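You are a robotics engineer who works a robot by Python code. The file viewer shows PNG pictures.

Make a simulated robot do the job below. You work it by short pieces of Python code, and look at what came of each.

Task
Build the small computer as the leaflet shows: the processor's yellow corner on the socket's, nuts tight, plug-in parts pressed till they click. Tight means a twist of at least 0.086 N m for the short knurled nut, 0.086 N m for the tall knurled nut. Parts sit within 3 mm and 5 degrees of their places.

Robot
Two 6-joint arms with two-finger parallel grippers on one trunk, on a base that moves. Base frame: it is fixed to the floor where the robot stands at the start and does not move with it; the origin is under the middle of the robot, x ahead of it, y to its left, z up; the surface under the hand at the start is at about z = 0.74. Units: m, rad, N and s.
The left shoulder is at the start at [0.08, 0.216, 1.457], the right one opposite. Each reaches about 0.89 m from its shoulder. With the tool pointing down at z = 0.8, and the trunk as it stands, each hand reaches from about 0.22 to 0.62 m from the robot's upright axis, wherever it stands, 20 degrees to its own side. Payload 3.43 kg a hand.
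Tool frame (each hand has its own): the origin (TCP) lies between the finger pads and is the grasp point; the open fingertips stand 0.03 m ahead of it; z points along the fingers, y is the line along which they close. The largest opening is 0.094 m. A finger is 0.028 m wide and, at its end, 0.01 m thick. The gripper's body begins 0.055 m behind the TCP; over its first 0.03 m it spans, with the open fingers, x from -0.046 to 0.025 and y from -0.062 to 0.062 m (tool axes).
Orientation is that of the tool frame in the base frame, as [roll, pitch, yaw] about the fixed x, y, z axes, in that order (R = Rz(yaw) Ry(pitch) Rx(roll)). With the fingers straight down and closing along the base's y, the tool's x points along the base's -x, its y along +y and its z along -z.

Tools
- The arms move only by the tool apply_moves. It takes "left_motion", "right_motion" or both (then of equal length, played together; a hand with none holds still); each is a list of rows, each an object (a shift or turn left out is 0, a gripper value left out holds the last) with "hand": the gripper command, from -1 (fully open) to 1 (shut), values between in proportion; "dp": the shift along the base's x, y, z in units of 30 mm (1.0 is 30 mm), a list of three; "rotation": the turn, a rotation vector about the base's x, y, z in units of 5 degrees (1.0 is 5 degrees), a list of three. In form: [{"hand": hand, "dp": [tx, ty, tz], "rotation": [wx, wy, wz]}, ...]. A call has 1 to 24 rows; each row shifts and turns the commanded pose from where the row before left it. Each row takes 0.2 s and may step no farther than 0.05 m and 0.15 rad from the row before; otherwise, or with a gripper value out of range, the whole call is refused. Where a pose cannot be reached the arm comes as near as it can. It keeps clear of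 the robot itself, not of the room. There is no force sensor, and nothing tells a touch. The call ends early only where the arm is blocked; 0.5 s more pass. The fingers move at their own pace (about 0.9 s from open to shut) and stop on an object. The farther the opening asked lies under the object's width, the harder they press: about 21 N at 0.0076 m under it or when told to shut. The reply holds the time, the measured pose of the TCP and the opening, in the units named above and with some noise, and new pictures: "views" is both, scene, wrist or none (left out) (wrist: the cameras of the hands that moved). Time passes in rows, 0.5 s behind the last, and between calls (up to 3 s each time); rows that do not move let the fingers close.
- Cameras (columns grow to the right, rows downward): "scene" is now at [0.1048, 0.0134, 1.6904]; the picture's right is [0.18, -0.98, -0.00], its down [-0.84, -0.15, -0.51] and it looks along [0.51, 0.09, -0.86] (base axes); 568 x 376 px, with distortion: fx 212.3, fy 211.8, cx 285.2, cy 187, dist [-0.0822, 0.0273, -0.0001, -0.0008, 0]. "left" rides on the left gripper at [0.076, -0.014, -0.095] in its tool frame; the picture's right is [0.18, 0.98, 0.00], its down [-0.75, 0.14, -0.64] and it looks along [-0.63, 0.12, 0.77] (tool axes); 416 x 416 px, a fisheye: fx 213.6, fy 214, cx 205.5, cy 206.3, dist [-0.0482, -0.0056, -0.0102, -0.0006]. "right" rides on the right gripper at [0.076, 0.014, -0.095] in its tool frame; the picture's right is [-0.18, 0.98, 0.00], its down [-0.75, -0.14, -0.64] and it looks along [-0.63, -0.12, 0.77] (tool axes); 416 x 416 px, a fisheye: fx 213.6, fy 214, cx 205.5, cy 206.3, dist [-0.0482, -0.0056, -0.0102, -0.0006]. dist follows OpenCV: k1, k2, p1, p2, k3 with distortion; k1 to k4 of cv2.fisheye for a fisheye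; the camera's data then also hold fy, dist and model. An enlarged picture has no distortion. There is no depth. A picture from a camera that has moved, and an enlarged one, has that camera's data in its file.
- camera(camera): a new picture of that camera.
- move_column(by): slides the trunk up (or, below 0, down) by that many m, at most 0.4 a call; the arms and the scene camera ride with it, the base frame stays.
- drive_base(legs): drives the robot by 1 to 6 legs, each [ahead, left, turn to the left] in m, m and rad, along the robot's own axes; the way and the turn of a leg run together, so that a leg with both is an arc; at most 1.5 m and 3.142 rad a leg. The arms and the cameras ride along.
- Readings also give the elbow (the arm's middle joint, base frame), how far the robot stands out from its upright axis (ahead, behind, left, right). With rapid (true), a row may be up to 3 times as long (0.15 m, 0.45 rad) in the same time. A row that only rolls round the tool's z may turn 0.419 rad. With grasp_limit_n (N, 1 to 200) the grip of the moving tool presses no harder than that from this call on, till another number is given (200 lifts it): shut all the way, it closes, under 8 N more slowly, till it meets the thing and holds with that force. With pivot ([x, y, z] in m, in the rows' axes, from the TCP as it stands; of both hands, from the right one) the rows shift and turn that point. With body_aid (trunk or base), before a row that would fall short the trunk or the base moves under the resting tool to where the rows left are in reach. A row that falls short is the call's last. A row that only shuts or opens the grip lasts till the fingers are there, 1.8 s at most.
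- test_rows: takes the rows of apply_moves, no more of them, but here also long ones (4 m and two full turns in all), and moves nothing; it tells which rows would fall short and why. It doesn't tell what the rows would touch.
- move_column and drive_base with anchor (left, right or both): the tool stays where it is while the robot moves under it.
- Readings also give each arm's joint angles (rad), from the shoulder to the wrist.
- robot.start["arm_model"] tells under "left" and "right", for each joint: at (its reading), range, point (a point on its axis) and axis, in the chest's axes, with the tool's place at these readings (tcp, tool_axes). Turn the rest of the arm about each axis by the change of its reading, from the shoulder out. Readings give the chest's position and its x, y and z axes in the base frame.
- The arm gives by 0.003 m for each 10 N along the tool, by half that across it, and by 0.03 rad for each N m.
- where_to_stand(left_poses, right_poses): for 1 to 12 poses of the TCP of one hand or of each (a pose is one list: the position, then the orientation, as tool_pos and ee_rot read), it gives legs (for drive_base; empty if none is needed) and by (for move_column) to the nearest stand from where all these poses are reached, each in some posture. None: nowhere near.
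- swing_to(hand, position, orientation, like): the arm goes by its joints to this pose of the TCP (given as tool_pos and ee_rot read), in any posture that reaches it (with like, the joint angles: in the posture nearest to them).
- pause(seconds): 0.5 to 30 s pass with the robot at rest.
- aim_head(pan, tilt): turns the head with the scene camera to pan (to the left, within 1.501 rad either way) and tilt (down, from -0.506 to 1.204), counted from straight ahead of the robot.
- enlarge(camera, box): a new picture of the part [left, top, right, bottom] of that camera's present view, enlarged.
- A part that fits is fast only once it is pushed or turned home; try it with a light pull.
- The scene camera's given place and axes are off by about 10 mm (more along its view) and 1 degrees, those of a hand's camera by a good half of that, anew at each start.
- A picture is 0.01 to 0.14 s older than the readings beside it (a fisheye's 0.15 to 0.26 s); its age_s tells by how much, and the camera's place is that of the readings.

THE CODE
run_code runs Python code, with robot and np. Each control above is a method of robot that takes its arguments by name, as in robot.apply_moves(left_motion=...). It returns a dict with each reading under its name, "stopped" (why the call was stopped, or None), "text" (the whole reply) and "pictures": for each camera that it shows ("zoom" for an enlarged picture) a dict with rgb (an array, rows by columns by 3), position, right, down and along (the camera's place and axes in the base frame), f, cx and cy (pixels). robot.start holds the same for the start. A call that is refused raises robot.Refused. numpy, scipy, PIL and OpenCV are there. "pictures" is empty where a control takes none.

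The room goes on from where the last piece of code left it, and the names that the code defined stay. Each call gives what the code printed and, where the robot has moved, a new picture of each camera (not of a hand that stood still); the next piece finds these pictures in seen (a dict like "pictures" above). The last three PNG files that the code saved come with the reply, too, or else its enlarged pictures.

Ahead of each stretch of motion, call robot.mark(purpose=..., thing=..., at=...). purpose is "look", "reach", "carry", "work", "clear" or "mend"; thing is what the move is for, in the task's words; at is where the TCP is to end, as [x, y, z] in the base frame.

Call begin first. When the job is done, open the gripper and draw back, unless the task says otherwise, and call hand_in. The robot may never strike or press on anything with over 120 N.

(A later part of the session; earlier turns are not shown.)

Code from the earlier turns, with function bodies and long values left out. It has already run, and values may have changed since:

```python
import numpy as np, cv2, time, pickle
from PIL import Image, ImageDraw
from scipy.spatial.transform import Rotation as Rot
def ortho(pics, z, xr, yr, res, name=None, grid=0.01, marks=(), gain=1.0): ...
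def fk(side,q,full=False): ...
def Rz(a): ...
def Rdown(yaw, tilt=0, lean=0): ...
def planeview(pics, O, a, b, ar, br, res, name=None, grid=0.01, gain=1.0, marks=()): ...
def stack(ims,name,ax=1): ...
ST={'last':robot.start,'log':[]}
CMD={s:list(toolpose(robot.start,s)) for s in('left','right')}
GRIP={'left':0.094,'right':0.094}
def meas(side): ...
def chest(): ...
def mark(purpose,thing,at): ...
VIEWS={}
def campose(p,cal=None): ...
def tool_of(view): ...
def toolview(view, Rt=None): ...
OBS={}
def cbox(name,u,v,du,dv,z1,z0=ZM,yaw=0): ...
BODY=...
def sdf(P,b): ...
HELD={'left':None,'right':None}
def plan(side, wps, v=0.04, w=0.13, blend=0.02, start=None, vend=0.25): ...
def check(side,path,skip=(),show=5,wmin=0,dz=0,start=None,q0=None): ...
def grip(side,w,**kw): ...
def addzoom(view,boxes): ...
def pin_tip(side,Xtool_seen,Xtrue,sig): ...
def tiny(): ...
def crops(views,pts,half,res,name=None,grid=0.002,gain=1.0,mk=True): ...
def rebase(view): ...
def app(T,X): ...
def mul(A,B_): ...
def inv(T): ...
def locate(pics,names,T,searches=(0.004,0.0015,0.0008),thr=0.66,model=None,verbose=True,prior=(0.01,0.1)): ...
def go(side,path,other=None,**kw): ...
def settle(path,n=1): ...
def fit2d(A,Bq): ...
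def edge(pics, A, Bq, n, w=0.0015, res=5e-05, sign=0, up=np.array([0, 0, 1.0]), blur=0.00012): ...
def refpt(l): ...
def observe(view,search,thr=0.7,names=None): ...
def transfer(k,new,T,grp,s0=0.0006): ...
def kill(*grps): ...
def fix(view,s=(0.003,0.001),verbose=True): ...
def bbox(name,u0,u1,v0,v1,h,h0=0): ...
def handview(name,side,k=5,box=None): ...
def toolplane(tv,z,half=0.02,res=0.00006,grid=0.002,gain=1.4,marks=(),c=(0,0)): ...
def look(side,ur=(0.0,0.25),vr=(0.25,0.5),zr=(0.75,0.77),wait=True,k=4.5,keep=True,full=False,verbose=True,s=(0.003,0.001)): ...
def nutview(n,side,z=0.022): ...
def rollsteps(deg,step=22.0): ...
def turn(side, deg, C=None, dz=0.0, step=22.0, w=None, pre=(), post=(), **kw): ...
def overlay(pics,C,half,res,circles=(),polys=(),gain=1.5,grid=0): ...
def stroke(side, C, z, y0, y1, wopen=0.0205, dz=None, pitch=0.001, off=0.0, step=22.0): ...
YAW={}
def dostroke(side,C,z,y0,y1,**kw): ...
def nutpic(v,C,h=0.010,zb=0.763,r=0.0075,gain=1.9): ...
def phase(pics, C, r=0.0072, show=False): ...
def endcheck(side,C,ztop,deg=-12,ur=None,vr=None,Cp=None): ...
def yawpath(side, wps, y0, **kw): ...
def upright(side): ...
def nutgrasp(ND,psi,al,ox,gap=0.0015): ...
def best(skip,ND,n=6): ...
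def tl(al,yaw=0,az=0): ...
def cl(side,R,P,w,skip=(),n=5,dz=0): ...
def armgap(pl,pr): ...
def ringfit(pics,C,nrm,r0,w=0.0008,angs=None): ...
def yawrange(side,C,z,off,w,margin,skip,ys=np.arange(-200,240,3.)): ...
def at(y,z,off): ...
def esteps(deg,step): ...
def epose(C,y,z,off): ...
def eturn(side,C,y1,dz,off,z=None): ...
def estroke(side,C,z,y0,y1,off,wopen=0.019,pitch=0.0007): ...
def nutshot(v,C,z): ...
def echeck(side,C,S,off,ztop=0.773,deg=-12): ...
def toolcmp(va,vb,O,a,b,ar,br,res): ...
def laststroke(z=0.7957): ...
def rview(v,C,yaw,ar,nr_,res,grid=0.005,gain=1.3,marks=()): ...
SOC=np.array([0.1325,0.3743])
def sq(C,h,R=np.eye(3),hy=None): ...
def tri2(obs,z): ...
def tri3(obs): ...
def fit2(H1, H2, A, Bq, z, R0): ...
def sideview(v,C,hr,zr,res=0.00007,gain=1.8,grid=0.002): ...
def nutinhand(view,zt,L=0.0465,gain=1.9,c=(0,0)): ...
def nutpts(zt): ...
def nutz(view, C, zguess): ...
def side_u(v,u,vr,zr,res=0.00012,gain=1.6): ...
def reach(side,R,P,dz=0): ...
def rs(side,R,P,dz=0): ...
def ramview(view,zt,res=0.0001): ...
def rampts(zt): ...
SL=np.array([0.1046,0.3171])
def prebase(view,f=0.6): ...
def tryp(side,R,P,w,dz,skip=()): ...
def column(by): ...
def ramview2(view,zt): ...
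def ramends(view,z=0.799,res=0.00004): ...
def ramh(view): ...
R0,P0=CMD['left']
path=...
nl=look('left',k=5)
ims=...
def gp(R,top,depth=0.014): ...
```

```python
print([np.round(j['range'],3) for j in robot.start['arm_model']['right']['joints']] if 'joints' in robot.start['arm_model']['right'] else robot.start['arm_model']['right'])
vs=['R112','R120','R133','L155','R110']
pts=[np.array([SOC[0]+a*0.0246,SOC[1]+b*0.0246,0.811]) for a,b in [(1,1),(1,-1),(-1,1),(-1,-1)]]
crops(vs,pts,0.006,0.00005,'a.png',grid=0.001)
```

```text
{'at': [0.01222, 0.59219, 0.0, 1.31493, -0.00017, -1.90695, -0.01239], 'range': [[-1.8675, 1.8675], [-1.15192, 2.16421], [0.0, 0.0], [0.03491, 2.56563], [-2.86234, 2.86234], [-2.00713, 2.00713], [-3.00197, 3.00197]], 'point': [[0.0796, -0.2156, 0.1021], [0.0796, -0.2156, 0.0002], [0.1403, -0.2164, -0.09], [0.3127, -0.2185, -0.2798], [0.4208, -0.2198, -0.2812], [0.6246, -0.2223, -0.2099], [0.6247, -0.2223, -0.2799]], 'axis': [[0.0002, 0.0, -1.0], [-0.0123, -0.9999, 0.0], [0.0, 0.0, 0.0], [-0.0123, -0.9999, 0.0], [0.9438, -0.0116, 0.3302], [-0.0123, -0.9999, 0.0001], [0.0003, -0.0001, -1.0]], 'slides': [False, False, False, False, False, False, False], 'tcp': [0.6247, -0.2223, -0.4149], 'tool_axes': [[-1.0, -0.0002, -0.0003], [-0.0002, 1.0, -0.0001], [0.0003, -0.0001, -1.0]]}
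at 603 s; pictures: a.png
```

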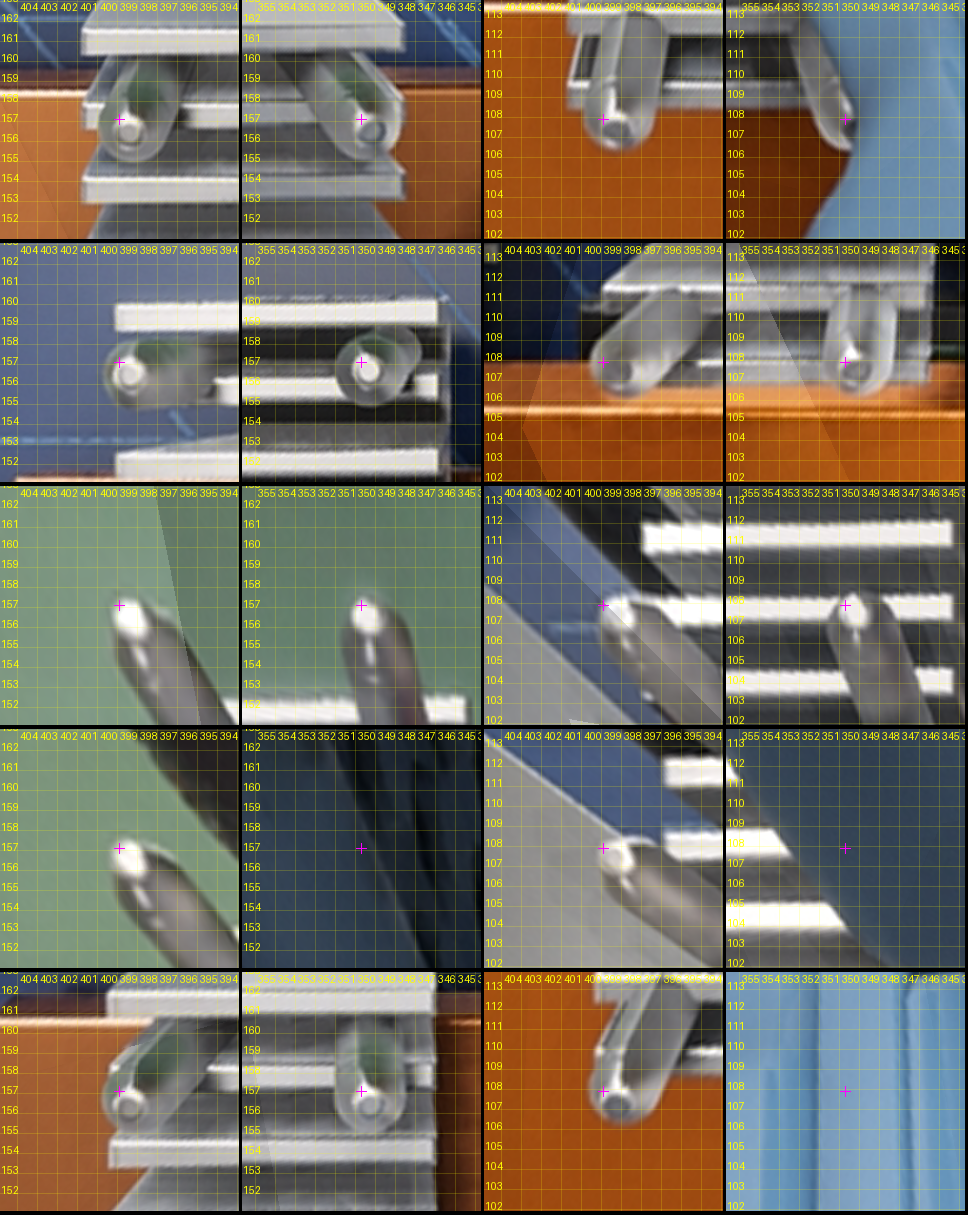

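```python
HC=np.array([0.13195,0.3738]); cbox('ram2',*SL,0.125,0.0064,0.799)
OBS['gpu']=(np.array([0.4205,0.3112,0.789]),np.array([0.0105,0.0643,0.042]),Rot.from_euler('y',-4,degrees=True).as_matrix())
R0,P0=CMD['left']; Rt,Pt=tool_of(nl); CMDl0=(R0,P0)
Pn=np.array([P0[0],P0[1],Pt[2]])
GT=np.array([0.418,0.3060,0.831]); RG=Rot.from_euler('y',-4,degrees=True).as_matrix()@Rdown(-90,20); SQ=0.16
gpre=gp(RG,GT)+[0,0,SQ]; print(gpre, rs('left',RG,gpre,0))
CMD['left']=[R0,Pn]
pl=settle(plan('left',[dict(P=Pn+[0,0,0.038],v=0.02,b=0.014),dict(P=[0.21,0.40,0.905],R=Rdown(-35,4),w=0.02,b=0.04),dict(P=gpre,R=RG,w=0.040)],w=0.14))
check('left',pl,show=4,skip=('ram1','ram2'))
fh=np.array([*HC,0.8615]); Rf=Rdown(-89.9)
pr=settle(plan('right',[dict(P=[0.31,0.10,0.905],R=Rdown(-82),b=0.04),dict(P=[0.145,0.355,0.885],R=Rdown(-89),b=0.015),dict(P=fh,R=Rf,v=0.012)]))
check('right',pr,show=4,wmin=0.057)
armgap(pl,[(CMD['right'][1],CMD['right'][0],0.057)]*6+[(p,r,0.057) for p,r,w in pr])
armgap([pl[-1]],[(pr[-1][0],pr[-1][1],0.057)])
for P_,R_ in (([0.26,0.56,0.93],Rdown(-60,10)),([0.30,0.55,0.96],Rdown(-70,15)),([0.24,0.58,0.92],Rdown(-50,8))):
    print(rs('left',R_,P_,0)); armgap([(np.array(P_),R_,0.03)],[(pr[-1][0]-[0,0,0.02],pr[-1][1],0.057)])
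CMD['left']=list(CMDl0)
tiny()
```

```text
[0.4171 0.3108 1.0041] ok(0.67,-1.55)
rows 17 unreached [] q end [-0.19  1.01  0.    0.67  0.33 -1.55 -1.38] min q4 0.67 min q6 -1.92
 clear: ['rail/peg 9.2@15', 'body/peg 9.6@15', 'f+/tnR 13.9@0', 'f+/peg 19.5@15']
rows 16 unreached [] q end [-0.7   0.34  0.    1.46  0.   -1.81  2.27] min q4 0.70 min q6 -1.89
 clear: ['held/tnR 5.6@14', 'held/tnL 6.0@14', 'held/hp1 15.4@14', 'held/hp3 15.4@14']
arm gap 26 mm at row 11
arm gap 36 mm at row 0
ok(1.58,-1.92)
arm gap 73 mm at row 0
ok(1.44,-1.93)
arm gap 96 mm at row 0
ok(1.63,-1.92)
arm gap 70 mm at row 0
at 603 s; pictures: t.png
```

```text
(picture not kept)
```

```python
CMD['left']=[R0,Pn]
waitL=np.array([0.385,0.46,0.985]); RwL=Rdown(-84,16)
pl=settle(plan('left',[dict(P=Pn+[0,0,0.038],v=0.02,b=0.014),dict(P=[0.21,0.40,0.905],R=Rdown(-35,4),w=0.02,b=0.04),dict(P=waitL,R=RwL,w=0.040)],w=0.14))
m1=check('left',pl,show=4,skip=('ram1','ram2'))
pr2=[(CMD['right'][1],CMD['right'][0],0.0)]*6+pr
g=armgap(pl,[(p,r,0.057) for p,r,w in pr2])
CMD['left']=list(CMDl0)
if m1>0.008 and g>0.04:
    mark('clear','memory stick',waitL)
    go('left',[((P0+Pn)/2+[0,0,0.001],R0,0.002)])
    mark('carry','fan',fh)
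    go('left',pl,other=pr2); YAW['right']=-90
    nr=look('right',k=5); Rt,Pt=tool_of(nr)
    b=toolplane(toolview(nr),0.0206,0.045,0.0001,grid=0.005,gain=1.8)
    stack([b],'a.png')
else: tiny()
```

```text
rows 16 unreached [] q end [ 0.03  0.84  0.    0.97  0.28 -1.78 -1.43] min q4 0.97 min q6 -1.92
 clear: ['f+/tnR 13.9@0', 'f-/tnR 25.6@2', 'f+/hsR 31.3@0', 'f+/cover 32.6@0']
arm gap 57 mm at row 20
left P=[102.9 301.  830. ] ypr=[ 0.15 -0.06  0.26] w=2.4 | meas-cmd mm [-0.9 -0.7  2.8] deg [0.26 0.06 0.05] | q=[-0.54  0.09  0.    1.71 -0.   -1.81  0.55]
left P=[383.  458.8 984.7] ypr=[-84.14  16.04   0.09] w=39.8 | meas-cmd mm [-2.  -1.2 -0.3] deg [-0.03 -0.09 -0.11] | q=[ 0.02  0.82  0.    1.02  0.29 -1.8  -1.42]
right P=[131.1 374.7 860. ] ypr=[-89.92   0.17  -0.26] w=56.8 | meas-cmd mm [-0.9  0.9 -1.5] deg [-0.17  0.26 -0.02] | q=[-0.7   0.34  0.    1.48  0.   -1.82  2.27]
R158 n 11 inl 11 med mm 0.02 vs reading [-0.1  0.2  0.2  0.3  0.3 -0.2] sd [0.18 0.18 0.18]
R158 P [131.8 374.2 860.8] ypr [-89.88   0.09  -0.26] vis-cmd [-0.12  0.45 -0.67] [-0.09  0.26  0.02]
at 608 s; pictures: scene, right, left, a.png
```

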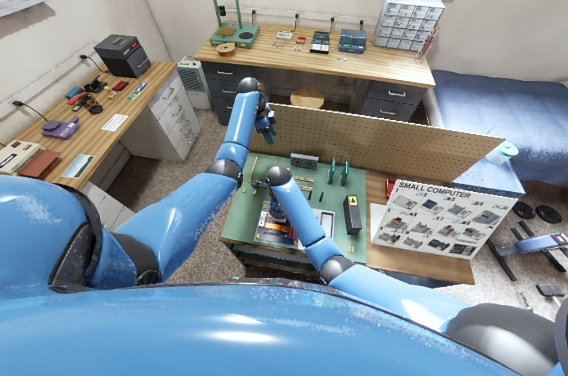

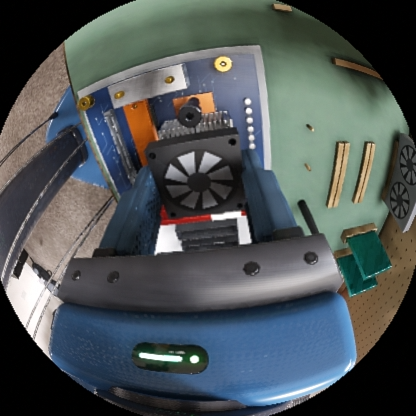

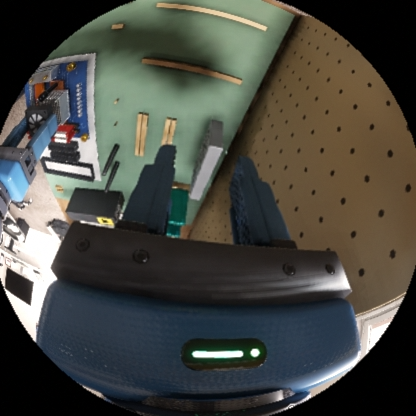

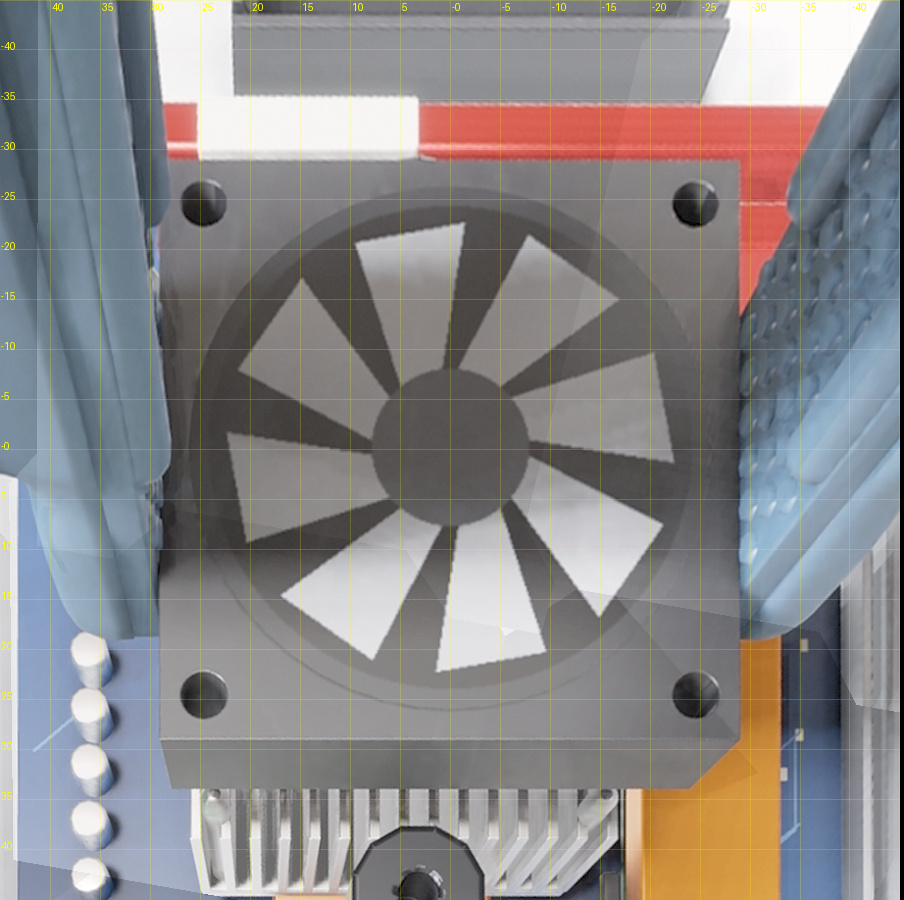

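```python
prebase(nr,0.6)
go('right',settle(plan('right',[dict(P=[*HC,0.8470],R=Rf,v=0.005)])))
nr=look('right',k=5); Rt,Pt=tool_of(nr)
for a,b in [(1,1),(-1,-1)]: print(np.round((Pt+Rt@[a*0.0246,b*0.0246,0.0345]-np.r_[HC+(Rf@[a*0.0246,b*0.0246,0])[:2],0.811])*1000,2))
tiny()
```

```text
right P=[130.1 371.9 847.2] ypr=[-89.92  -0.     0.15] w=56.8 | meas-cmd mm [-1.8 -1.9  0.2] deg [ 0.   -0.15 -0.02] | q=[-0.7   0.33  0.    1.45 -0.   -1.77  2.27]
R159 n 11 inl 10 med mm 0.05 vs reading [ 1.1  1.2 -0.4  0.5  0.   0.2] sd [0.17 0.17 0.17]
R159 P [131.5 373.6 847.2] ypr [-89.92  -0.01   0.18] vis-cmd [-0.49 -0.24  0.17] [ 0.01 -0.18 -0.02]
[-0.37 -0.25  1.75]
[-0.38 -0.23  1.59]
at 610 s; pictures: scene, right, t.png
```

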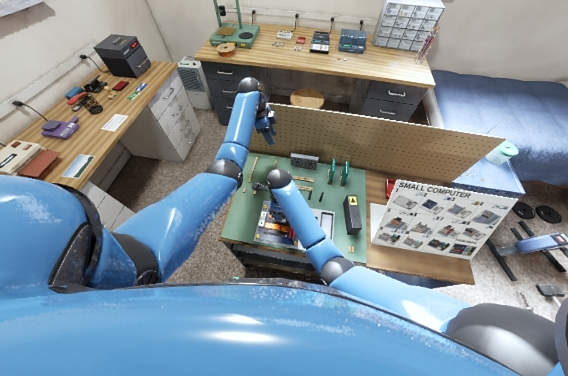

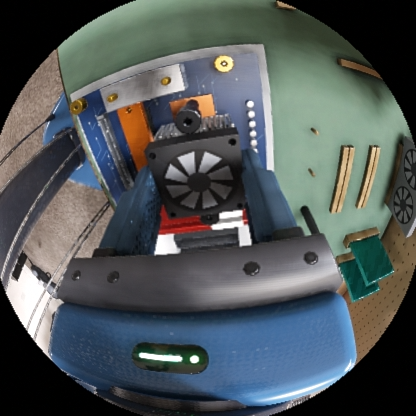

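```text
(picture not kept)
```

```python
R0,P0=CMD['right']
go('right',settle(plan('right',[dict(P=P0+[0.0003,0.0002,-0.0015],v=0.002,b=0.0005),dict(P=P0+[0.0003,0.0002,-0.0105],v=0.003)])))
nr=look('right',k=5); Rt,Pt=tool_of(nr)
for a,b in [(1,1),(-1,-1)]: print(np.round((Pt+Rt@[a*0.0246,b*0.0246,0.0345]-np.r_[HC+(Rf@[a*0.0246,b*0.0246,0])[:2],0.8044])*1000,2))
b=toolplane(toolview(nr),0.0206,0.045,0.0001,grid=0.005,gain=1.8)
stack([b],'a.png')
```

```text
right P=[130.9 373.1 839.3] ypr=[-89.81  -0.06  -0.15] w=56.8 | meas-cmd mm [-1.4 -0.9  2.8] deg [0.06 0.15 0.09] | q=[-0.7   0.33  0.    1.42  0.   -1.74  2.27]
R160 n 10 inl 9 med mm 0.04 vs reading [ 1.1  0.6 -0.6  0.  -0.2  0.1] sd [0.16 0.16 0.16]
R160 P [132.1 373.8 838.3] ypr [-89.89   0.03  -0.15] vis-cmd [-0.14 -0.22  1.8 ] [-0.03  0.15  0.01]
[ 0.06 -0.04 -0.67]
[ 0.07 -0.05 -0.52]
at 612 s; pictures: scene, right, a.png
```

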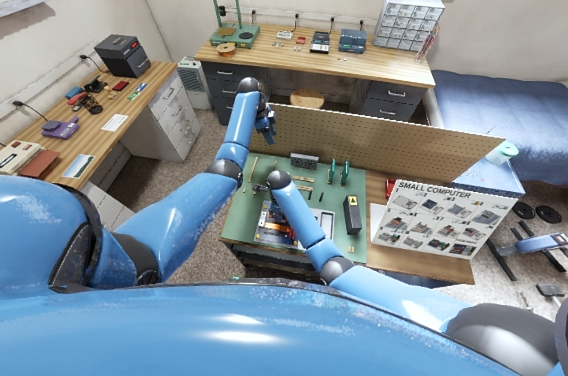

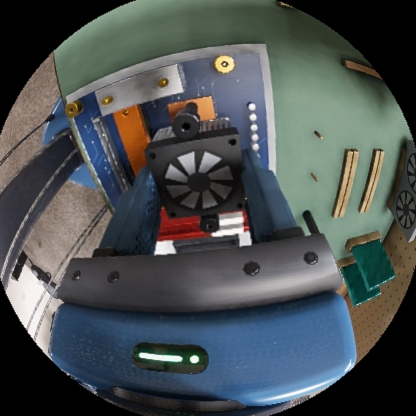

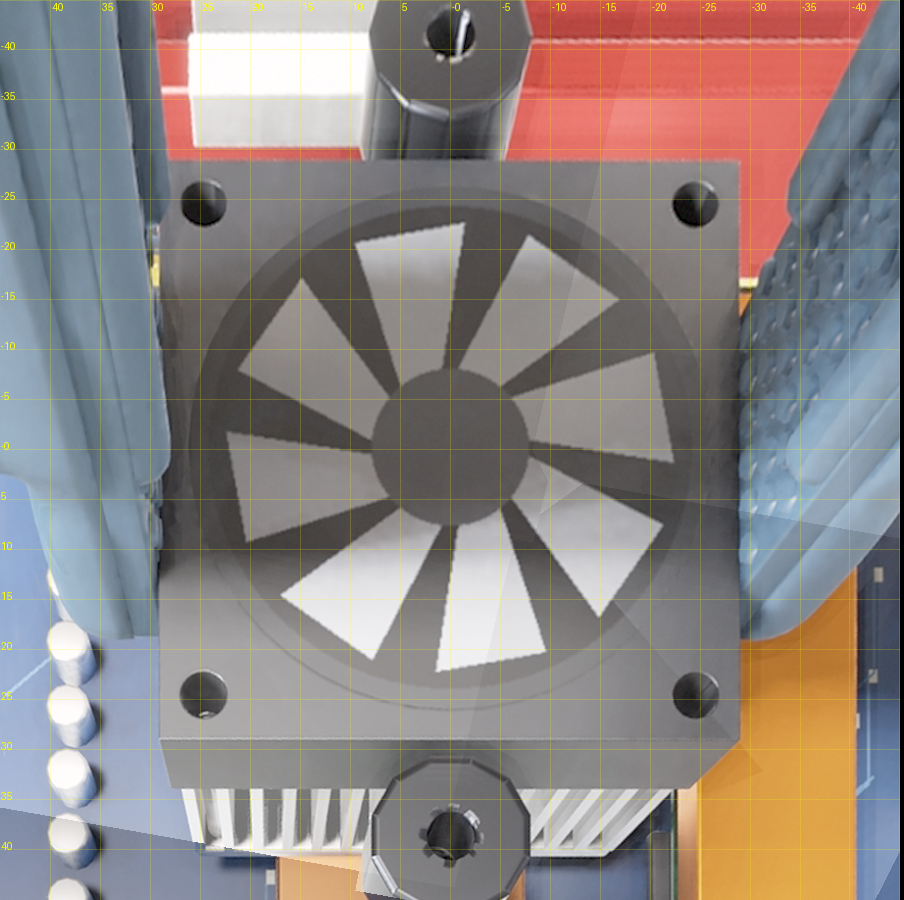

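```python
R0,P0=CMD['right']
mark('work','fan',P0)
go('right',settle([(P0-[0,0,0.0042],R0,0.0)]))
nr=look('right',k=5); Rt,Pt=tool_of(nr)
HELD['right']=None; cbox('fan',*HC,0.058,0.058,0.818)
nl=look('left',ur=(0.03,0.46),vr=(0.2,0.46),zr=(0.745,0.83),k=6,wait=False)
a=planeview(VIEWS[nl],[0,0.3755,0],[0,0,1],[1,0,0],(0.84,0.735),(0.39,0.45),0.00012,grid=0.005,gain=1.7)
b=ortho(VIEWS[nl],0.831,(0.385,0.45),(0.23,0.39),0.0002,gain=1.4,grid=0.005)
stack([a,b],'a.png')
```

```text
right P=[130.9 373.1 839.3] ypr=[-89.81  -0.06  -0.15] w=56.8 | meas-cmd mm [-1.4 -0.9  7. ] deg [0.06 0.15 0.09] | q=[-0.7   0.33  0.    1.41  0.   -1.74  2.27]
R161 n 10 inl 9 med mm 0.04 vs reading [ 1.1  0.6 -0.6  0.1 -0.3 -0.1] sd [0.16 0.16 0.16]
R161 P [132.1 373.8 838.3] ypr [-89.9    0.03  -0.13] vis-cmd [-0.13 -0.24  6.01] [-0.03  0.13 -0.  ]
L162 n 10 inl 9 med mm 0.15 vs reading [ 1.2  1.  -0.  -0.6 -1.  -0.2] sd [0.3  0.22 0.34]
L162 P [382.8 460.4 985.2] ypr [-84.15  16.1    0.29] vis-cmd [-2.16  0.45  0.25] [-0.07 -0.29 -0.07]
at 613 s; pictures: scene, a.png
```

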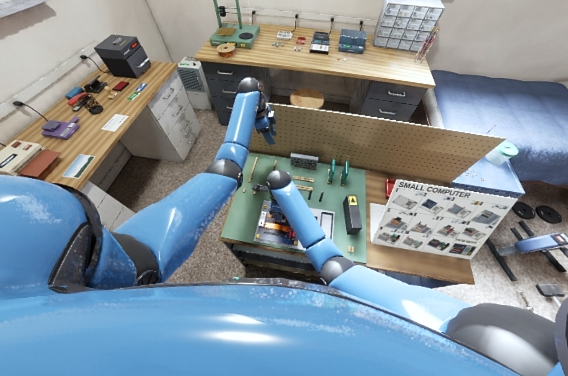

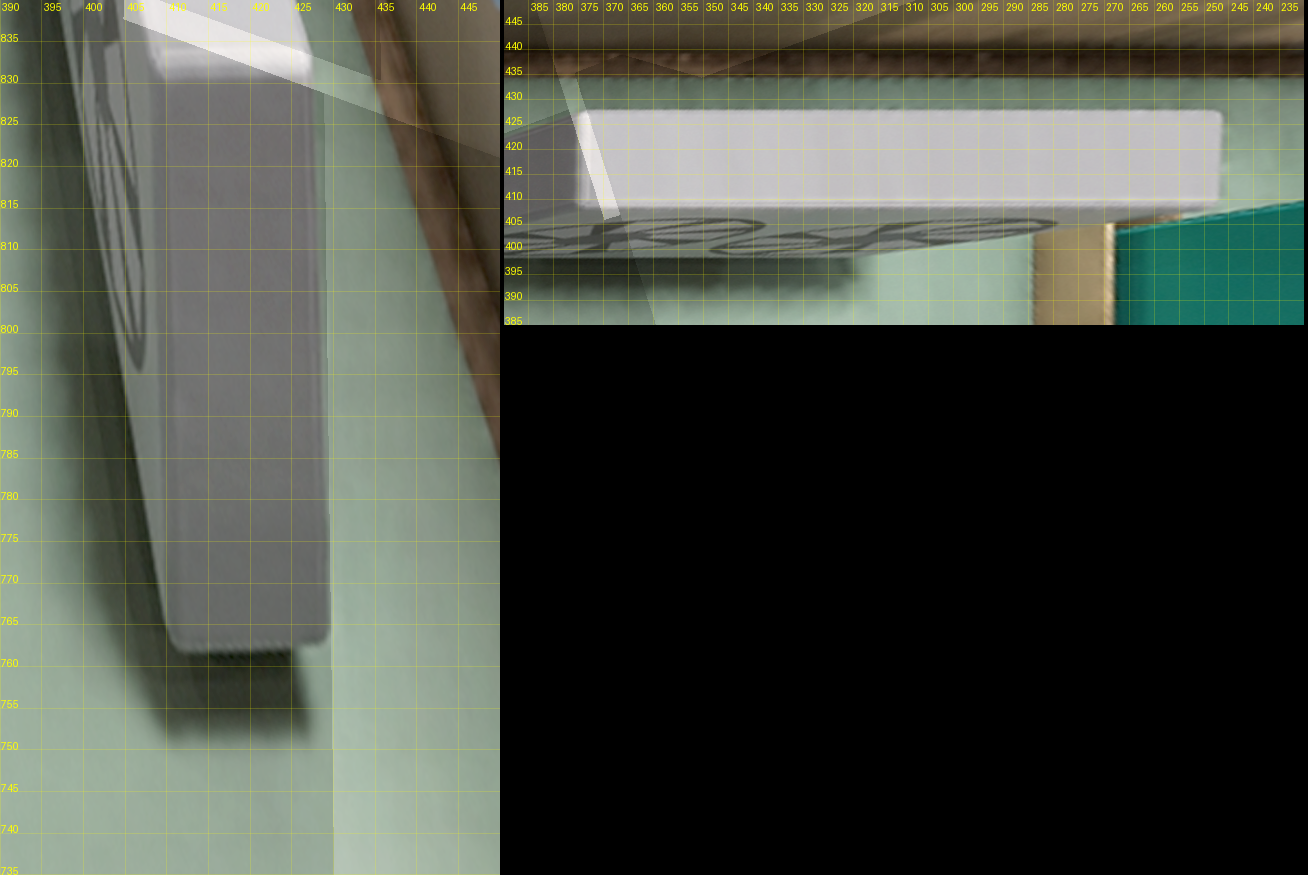

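```python
ns=look('scene',ur=(0.0,0.48),vr=(0.25,0.62),zr=(0.75,1.28),k=5,wait=False)
Rt_,Pt_=tool_of(nl)
t=campose(VIEWS[ns][0])[1]
# view the left hand in planes through its own axis
def handside(view,R,P,res=0.0003):
    t=campose(VIEWS[view][0])[1]; a=R[:,2]; b=np.cross(a,P-t); b/=np.linalg.norm(b); print('lateral in tool axes',np.round(R.T@b,2))
    return planeview(VIEWS[view],P,a,b,(-0.30,0.04),(-0.10,0.10),res,grid=0.01,gain=1.5)
Rr_,Pr_=tool_of(nr)
stack([handside(ns,Rt_,Pt_),handside(ns,Rr_,Pr_),handside(nl,Rr_,Pr_)],'a.png')
```

```text
S163 n 8 inl 7 med mm 0.12 vs reading [ 0.5  0.3  0.1  0.5 -0.7 -0.2] sd [0.24 0.23 0.28]
lateral in tool axes [-0.91  0.4   0.  ]
lateral in tool axes [-0.98  0.21 -0.  ]
lateral in tool axes [ 0.79 -0.62  0.  ]
at 613 s; pictures: none, as the robot has not moved
```

```python
im=Image.open('a.png'); print(im.size); im.resize((int(im.width*0.85),int(im.height*0.85)),Image.LANCZOS).save('b.png')
```

```text
(2013, 1134)
at 613 s; pictures: b.png
```

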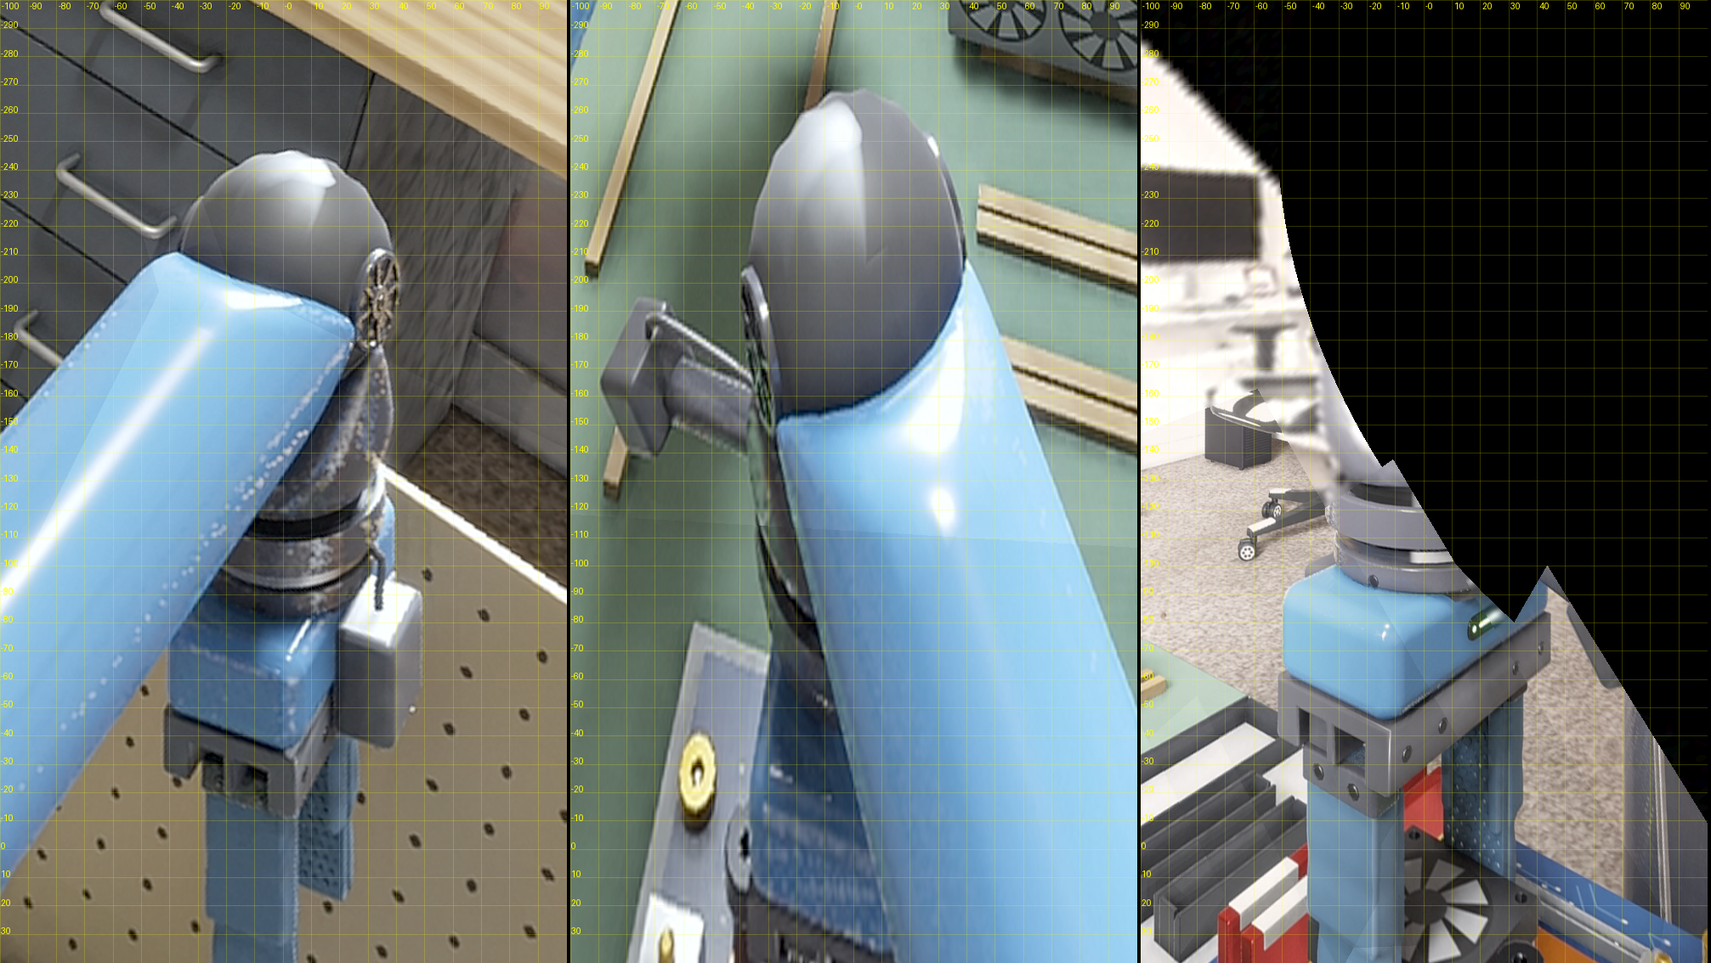

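```python
BODY['ball']=BODY['ball']*[0.75,0.75,1]
LEAN=Rot.from_euler('y',-1.9,degrees=True).as_matrix()
OBS['gpu']=(np.array([0.4191,0.3112,0.789]),np.array([0.0099,0.0643,0.0425]),LEAN)
GT=np.array([0.4178,0.3060,0.8315]); RG=LEAN@Rdown(-90,20); ggr=gp(RG,GT,0.016); SQ=0.16
gpre=ggr+[-0.004,0,SQ]; print(ggr,rs('left',RG,ggr,-SQ))
R0,P0=CMD['right']; Pn=np.array([P0[0],P0[1],Pr_[2]+0.001])
sv=(CMD['right'],GRIP['right']); CMD['right']=[R0,Pn]; GRIP['right']=0.068
waitR=np.array([0.295,0.072,0.962])
pr=settle(yawpath('right',[dict(P=Pn+[0,0,0.034],y=-88,v=0.02,b=0.014),dict(P=[0.22,0.21,0.905],y=-40,w=0.06,b=0.04),dict(P=waitR,y=9.3)],-90,w=0.14))
m=check('right',pr,show=4,skip=('fan',))
CMD['right'],GRIP['right']=sv
rebase(nl)
pl=settle(plan('left',[dict(P=gpre,R=RG,w=0.044)],v=0.03))
m1=check('left',pl,show=4)
pl2=[(CMD['left'][1],CMD['left'][0],GRIP['left'])]*(len(pr)-len(pl))+pl
g=armgap(pl2,pr)
print(tryp('left',RG,ggr+[-0.004,0,0],0.044,-SQ),tryp('left',RG,ggr,0.03,-SQ,('gpu',)),tryp('right',Rdown(9.3),waitR-[0,0,SQ],0.06,-SQ))
if min(m,m1)>0.008 and g>0.04:
    mark('clear','fan',waitR)
    go('right',[(Pn,R0,0.0),(Pn,R0,0.068)])
    mark('reach','graphics card',gpre)
    go('right',pr,other=pl2); YAW['right']=9.3
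    nl=look('left',ur=(0.03,0.46),vr=(0.2,0.46),zr=(0.745,0.83),k=6)
    b=ortho(VIEWS[nl],0.8315,(0.385,0.45),(0.23,0.39),0.00015,gain=1.4,grid=0.005)
    stack([b],'a.png')
else: tiny()
```

```text
[0.4173 0.3115 0.8465] ok(0.61,-1.56)
rows 17 unreached [] q end [-0.01  0.55  0.    1.45 -0.   -2.01 -0.15] min q4 1.43 min q6 -2.01
 clear: ['f+/hs 11.0@0', 'f-/hs 11.3@0', 'f-/hp3 11.7@0', 'f+/hp1 11.8@0']
rebase left P [382.8 460.4 985.2] ypr [-84.15  16.1    0.29] shift mm [-2.2  0.4  0.2] deg [-0.07 -0.29 -0.07]
rows 9 unreached [] q end [-0.18  1.02  0.    0.66  0.34 -1.59 -1.37] min q4 0.66 min q6 -1.79
 clear: ['rail/peg 11.4@7', 'body/peg 11.5@7', 'f+/peg 21.6@7']
arm gap 63 mm at row 1
('ok(0.66,-1.59)', ['f+/gpu 8.2', 'rail/peg 11.4', 'body/peg 11.5']) ('ok(0.61,-1.56)', ['rail/peg 7.4', 'body/peg 7.5', 'neck/peg 16.0']) ('ok(1.45,-2.01)', ['f+/psu 19.3', 'body/drvR 20.1', 'f+/table 25.0'])
right P=[131.2 372.7 841. ] ypr=[-89.81  -0.06  -0.15] w=68.2 | meas-cmd mm [-1.  -1.3  1.7] deg [0.06 0.15 0.09] | q=[-0.7   0.33  0.    1.42  0.   -1.75  2.27]
right P=[292.8  70.3 962.5] ypr=[ 9.32 -0.11  0.21] w=59.8 | meas-cmd mm [-2.2 -1.7  0.5] deg [0.18 0.15 0.02] | q=[-0.    0.55  0.    1.47  0.   -2.01 -0.16]
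left P=[ 414.4  308.5 1005.2] ypr=[-90.21  19.6    1.58] w=43.8 | meas-cmd mm [ 1.1 -3.  -1.3] deg [0.4  0.41 0.33] | q=[-0.19  1.03  0.    0.65  0.33 -1.58 -1.36]
L164 n 7 inl 6 med mm 0.32 vs reading [ 1.1  1.  -0.1  0.  -0.7 -0.2] sd [0.38 0.35 0.43]
L164 P [ 415.2  310.3 1004.9] ypr [-90.21  19.66   1.61] vis-cmd [ 1.85 -1.18 -1.63] [0.33 0.38 0.34]
at 619 s; pictures: scene, right, left, a.png
```

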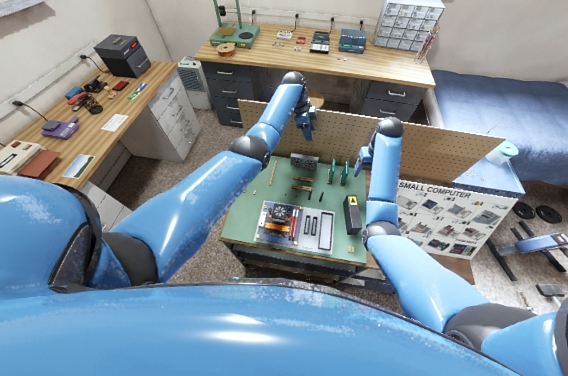

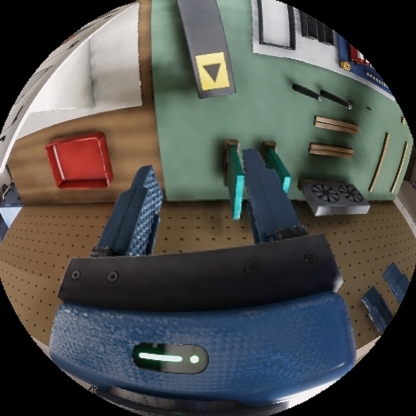

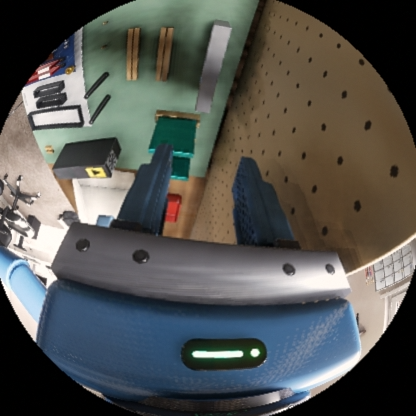

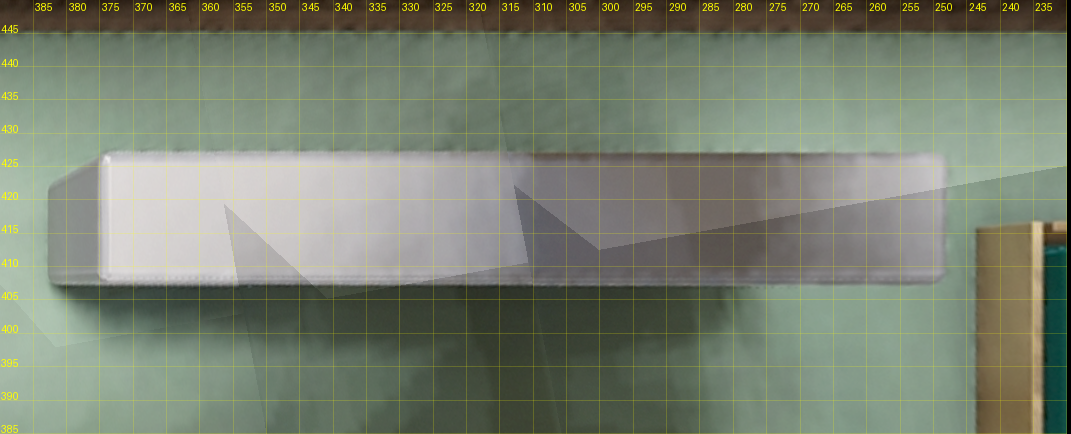

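```python
SQ=0.158
c,h=chest()
for s in ('left','right'):
    q=np.array(ST['last'][s+'_joint angles']); J=fk(s,q,True)[2]; print(s,[np.round((Rz(np.degrees(h))@J[k]+c-[0,0,SQ])*1000) for k in (1,3,5)])
    R,P=meas(s); cl(s,R,P-[0,0,SQ],GRIP[s],dz=-SQ)
tiny()
```

```text
left [array([-228.,  500., 1198.]), array([  95.,  439., 1043.]), array([ 410.,  379., 1040.])]
q [-0.19  1.03  0.    0.66  0.33 -1.59 -1.36] err 0.0 ['f+/gpu 9.0', 'rail/peg 10.2', 'body/peg 10.4', 'f-/gpu 14.9', 'neck/peg 18.5']
right [array([-228.,   68., 1198.]), array([ -8.,  69., 908.]), array([ 295.,   70., 1009.])]
q [-0.    0.54  0.    1.47  0.   -2.01 -0.16] err 2.2 ['f+/psu 18.0', 'body/drvR 23.5', 'f-/table 27.2', 'f+/table 27.5', 'rail/psu 32.3']
at 619 s; pictures: t.png
```

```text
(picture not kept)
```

```python
mark('reach','graphics card',ggr)
column(-SQ)
nl=look('left',ur=(0.2,0.46),vr=(0.1,0.46),zr=(0.745,0.83),k=5)
nr=look('right',ur=(0.15,0.46),vr=(0.0,0.40),zr=(0.745,0.83),k=6,wait=False)
Rt,Pt=tool_of(nl)
# card frame in the tool: a along the card (+v), n across (+u), h up
b=ortho(VIEWS[nl],0.8315,(0.385,0.45),(0.27,0.39),0.00012,gain=1.4,grid=0.005)
a=side_u(nr,0.4195,(0.235,0.385),(0.74,0.78),res=0.00015)
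stack([b,a],'a.png',0)
```

```text
column [   0.03   -0.2  -157.8 ] None
left P=[413.8 309.8 848.6] ypr=[-90.21  19.6    1.58] w=43.8 | meas-cmd mm [ 0.5 -1.6 -0.1] deg [0.4  0.41 0.33] | q=[-0.19  1.03  0.    0.65  0.33 -1.58 -1.36]
right P=[293.8  70.3 805. ] ypr=[ 9.32 -0.11  0.21] w=59.8 | meas-cmd mm [-1.2 -1.7  0.8] deg [0.18 0.15 0.02] | q=[ 0.    0.55  0.    1.46  0.   -2.01 -0.16]
L165 n 1 inl 1 med mm 0.60 vs reading [-0.6 -0.1 -0.  -0.   0.3 -0.7] sd [0.47 0.58 0.49]
L165 P [414.1 309.5 847.5] ypr [-90.19  19.61   1.6 ] vis-cmd [ 0.84 -1.94 -1.25] [0.38 0.39 0.36]
R166 n 4 inl 4 med mm 0.15 vs reading [ 1.4 -0.6  0.4  0.1 -0.4 -0.2] sd [0.12 0.11 0.29]
R166 P [294.8  69.8 804. ] ypr [ 9.24 -0.11  0.25] vis-cmd [-0.18 -2.17 -0.23] [ 0.23  0.15 -0.06]
at 622 s; pictures: scene, right, left, a.png
```

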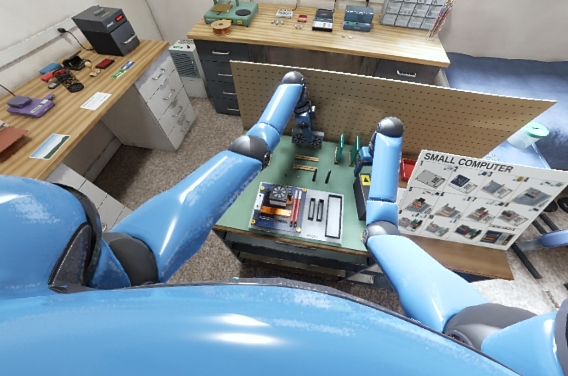

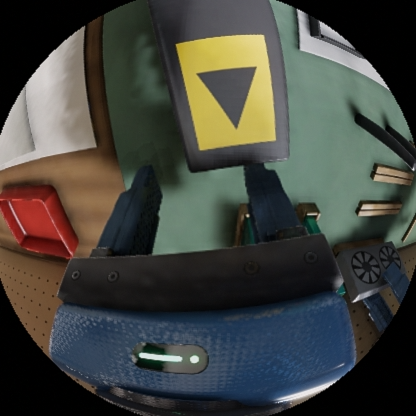

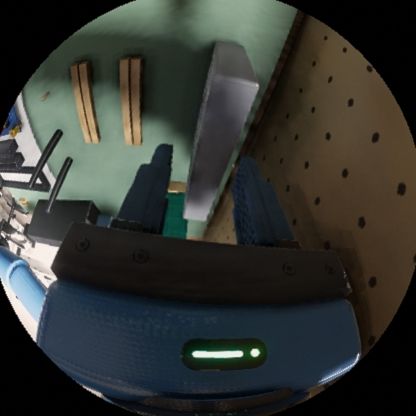

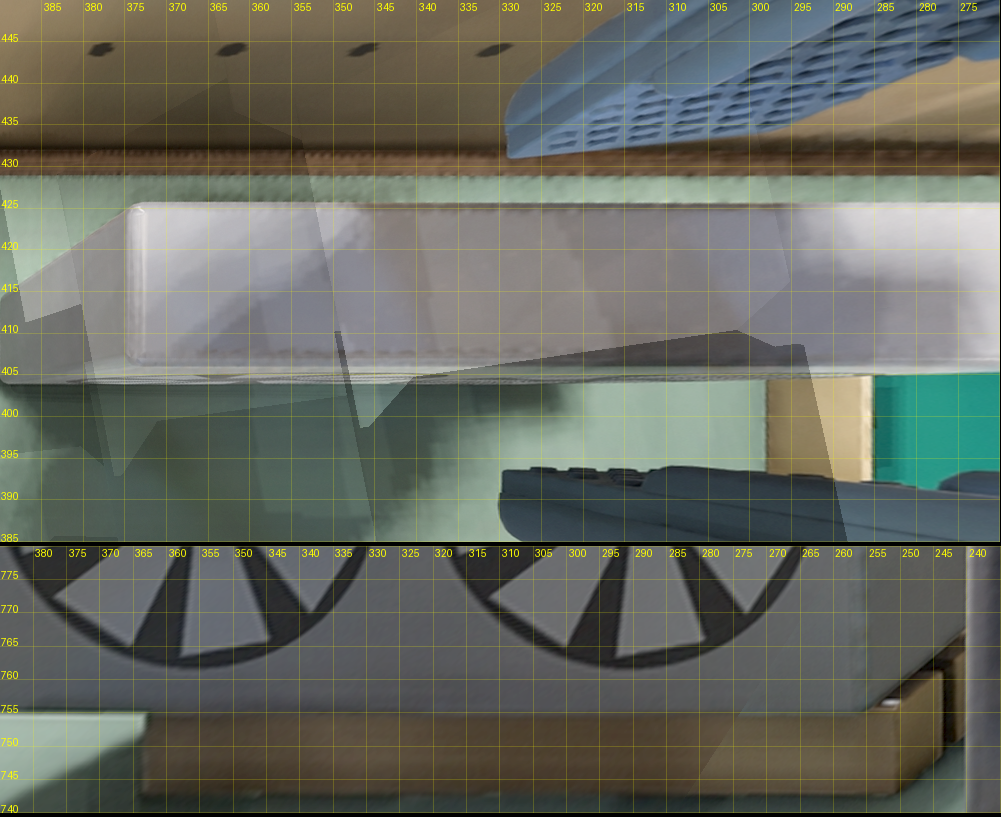

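```python
R0,P0=CMD['left']; P1=P0+[0.0012,0.001,-0.0005]
go('left',[(P1,R0,0.028),(P1,R0,0.0)])
nl=look('left',ur=(0.2,0.46),vr=(0.1,0.46),zr=(0.745,0.83),k=5)
b=ortho(VIEWS[nl],0.8315,(0.385,0.45),(0.27,0.39),0.00012,gain=1.4,grid=0.005)
stack([b],'a.png',0)
```

```text
left P=[415.9 309.6 847.8] ypr=[-90.32  19.48   1.87] w=19.8 | meas-cmd mm [ 1.4 -2.9 -0.4] deg [0.51 0.14 0.31] | q=[-0.19  1.03  0.    0.65  0.33 -1.58 -1.37]
L167 n 0 inl 0 med mm 0.00 vs reading [-0. -0.  0.  0.  0.  0.] sd [0.6 0.6 0.6]
L167 P [415.3 310.5 847.8] ypr [-90.36  19.54   1.86] vis-cmd [ 0.8  -2.02 -0.45] [0.45 0.14 0.28]
at 623 s; pictures: scene, left, a.png
```

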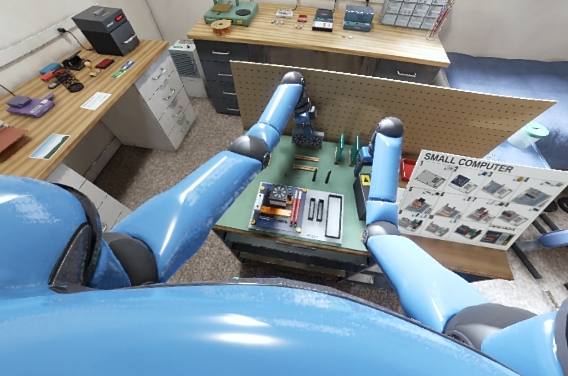

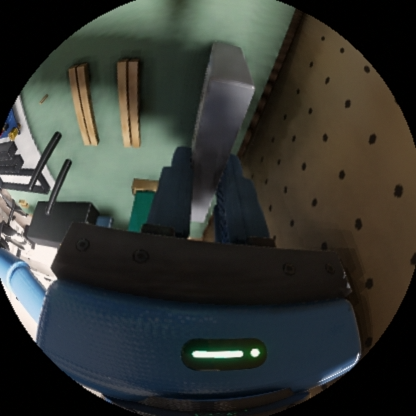

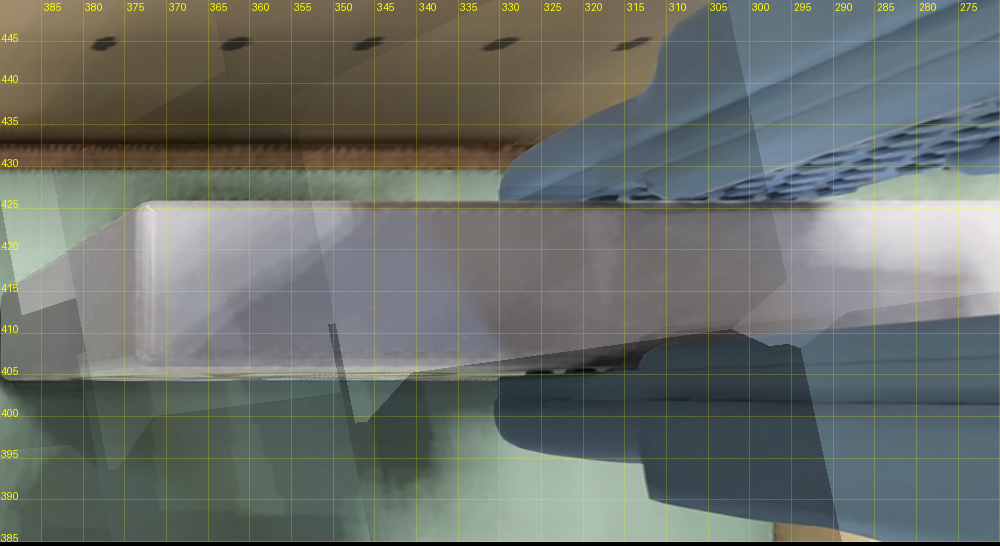

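```python
mark('carry','graphics card',ggr+[0,0,0.168])
nlG=nl
column(0.168)
nl=look('left',ur=(0.03,0.46),vr=(0.1,0.46),zr=(0.745,1.0),k=5.5)
nr=look('right',ur=(0.15,0.46),vr=(0.0,0.40),zr=(0.745,1.0),k=6,wait=False)
a=side_u(nr,0.4195,(0.235,0.385),(0.905,0.95),res=0.00012)
b=ortho(VIEWS[nl],0.761,(0.40,0.44),(0.23,0.38),0.00012,gain=1.4,grid=0.005)
c_=ortho(VIEWS[nr],0.761,(0.40,0.44),(0.23,0.38),0.00012,gain=1.4,grid=0.005)
stack([a,b,c_],'a.png',0)
```

```text
column [ -2.55  -1.26 167.6 ] None
left P=[ 416.6  310.  1013.9] ypr=[-90.15  19.54   1.81] w=19.8 | meas-cmd mm [ 2.1 -2.5 -1.9] deg [0.45 0.2  0.47] | q=[-0.19  1.03  0.    0.65  0.33 -1.58 -1.36]
right P=[295.1  70.6 971. ] ypr=[ 9.32 -0.23  0.21] w=59.8 | meas-cmd mm [ 0.1 -1.4 -0.8] deg [0.17 0.26 0.02] | q=[-0.    0.55  0.    1.46  0.   -2.01 -0.16]
L168 n 8 inl 7 med mm 0.26 vs reading [ 1.2  0.9  0.5 -0.8 -1.8 -1.5] sd [0.31 0.37 0.33]
L168 P [ 416.1  311.6 1014.6] ypr [-90.29  19.62   1.96] vis-cmd [ 1.64 -0.87 -1.23] [0.37 0.06 0.38]
R169 n 6 inl 5 med mm 0.19 vs reading [ 0.7  0.1  0.1  0.3 -1.1 -0.9] sd [0.21 0.21 0.35]
R169 P [294.9  69.8 971.9] ypr [ 9.27 -0.13  0.25] vis-cmd [-0.05 -2.17  0.07] [ 0.23  0.17 -0.03]
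at 626 s; pictures: scene, right, left, a.png
```

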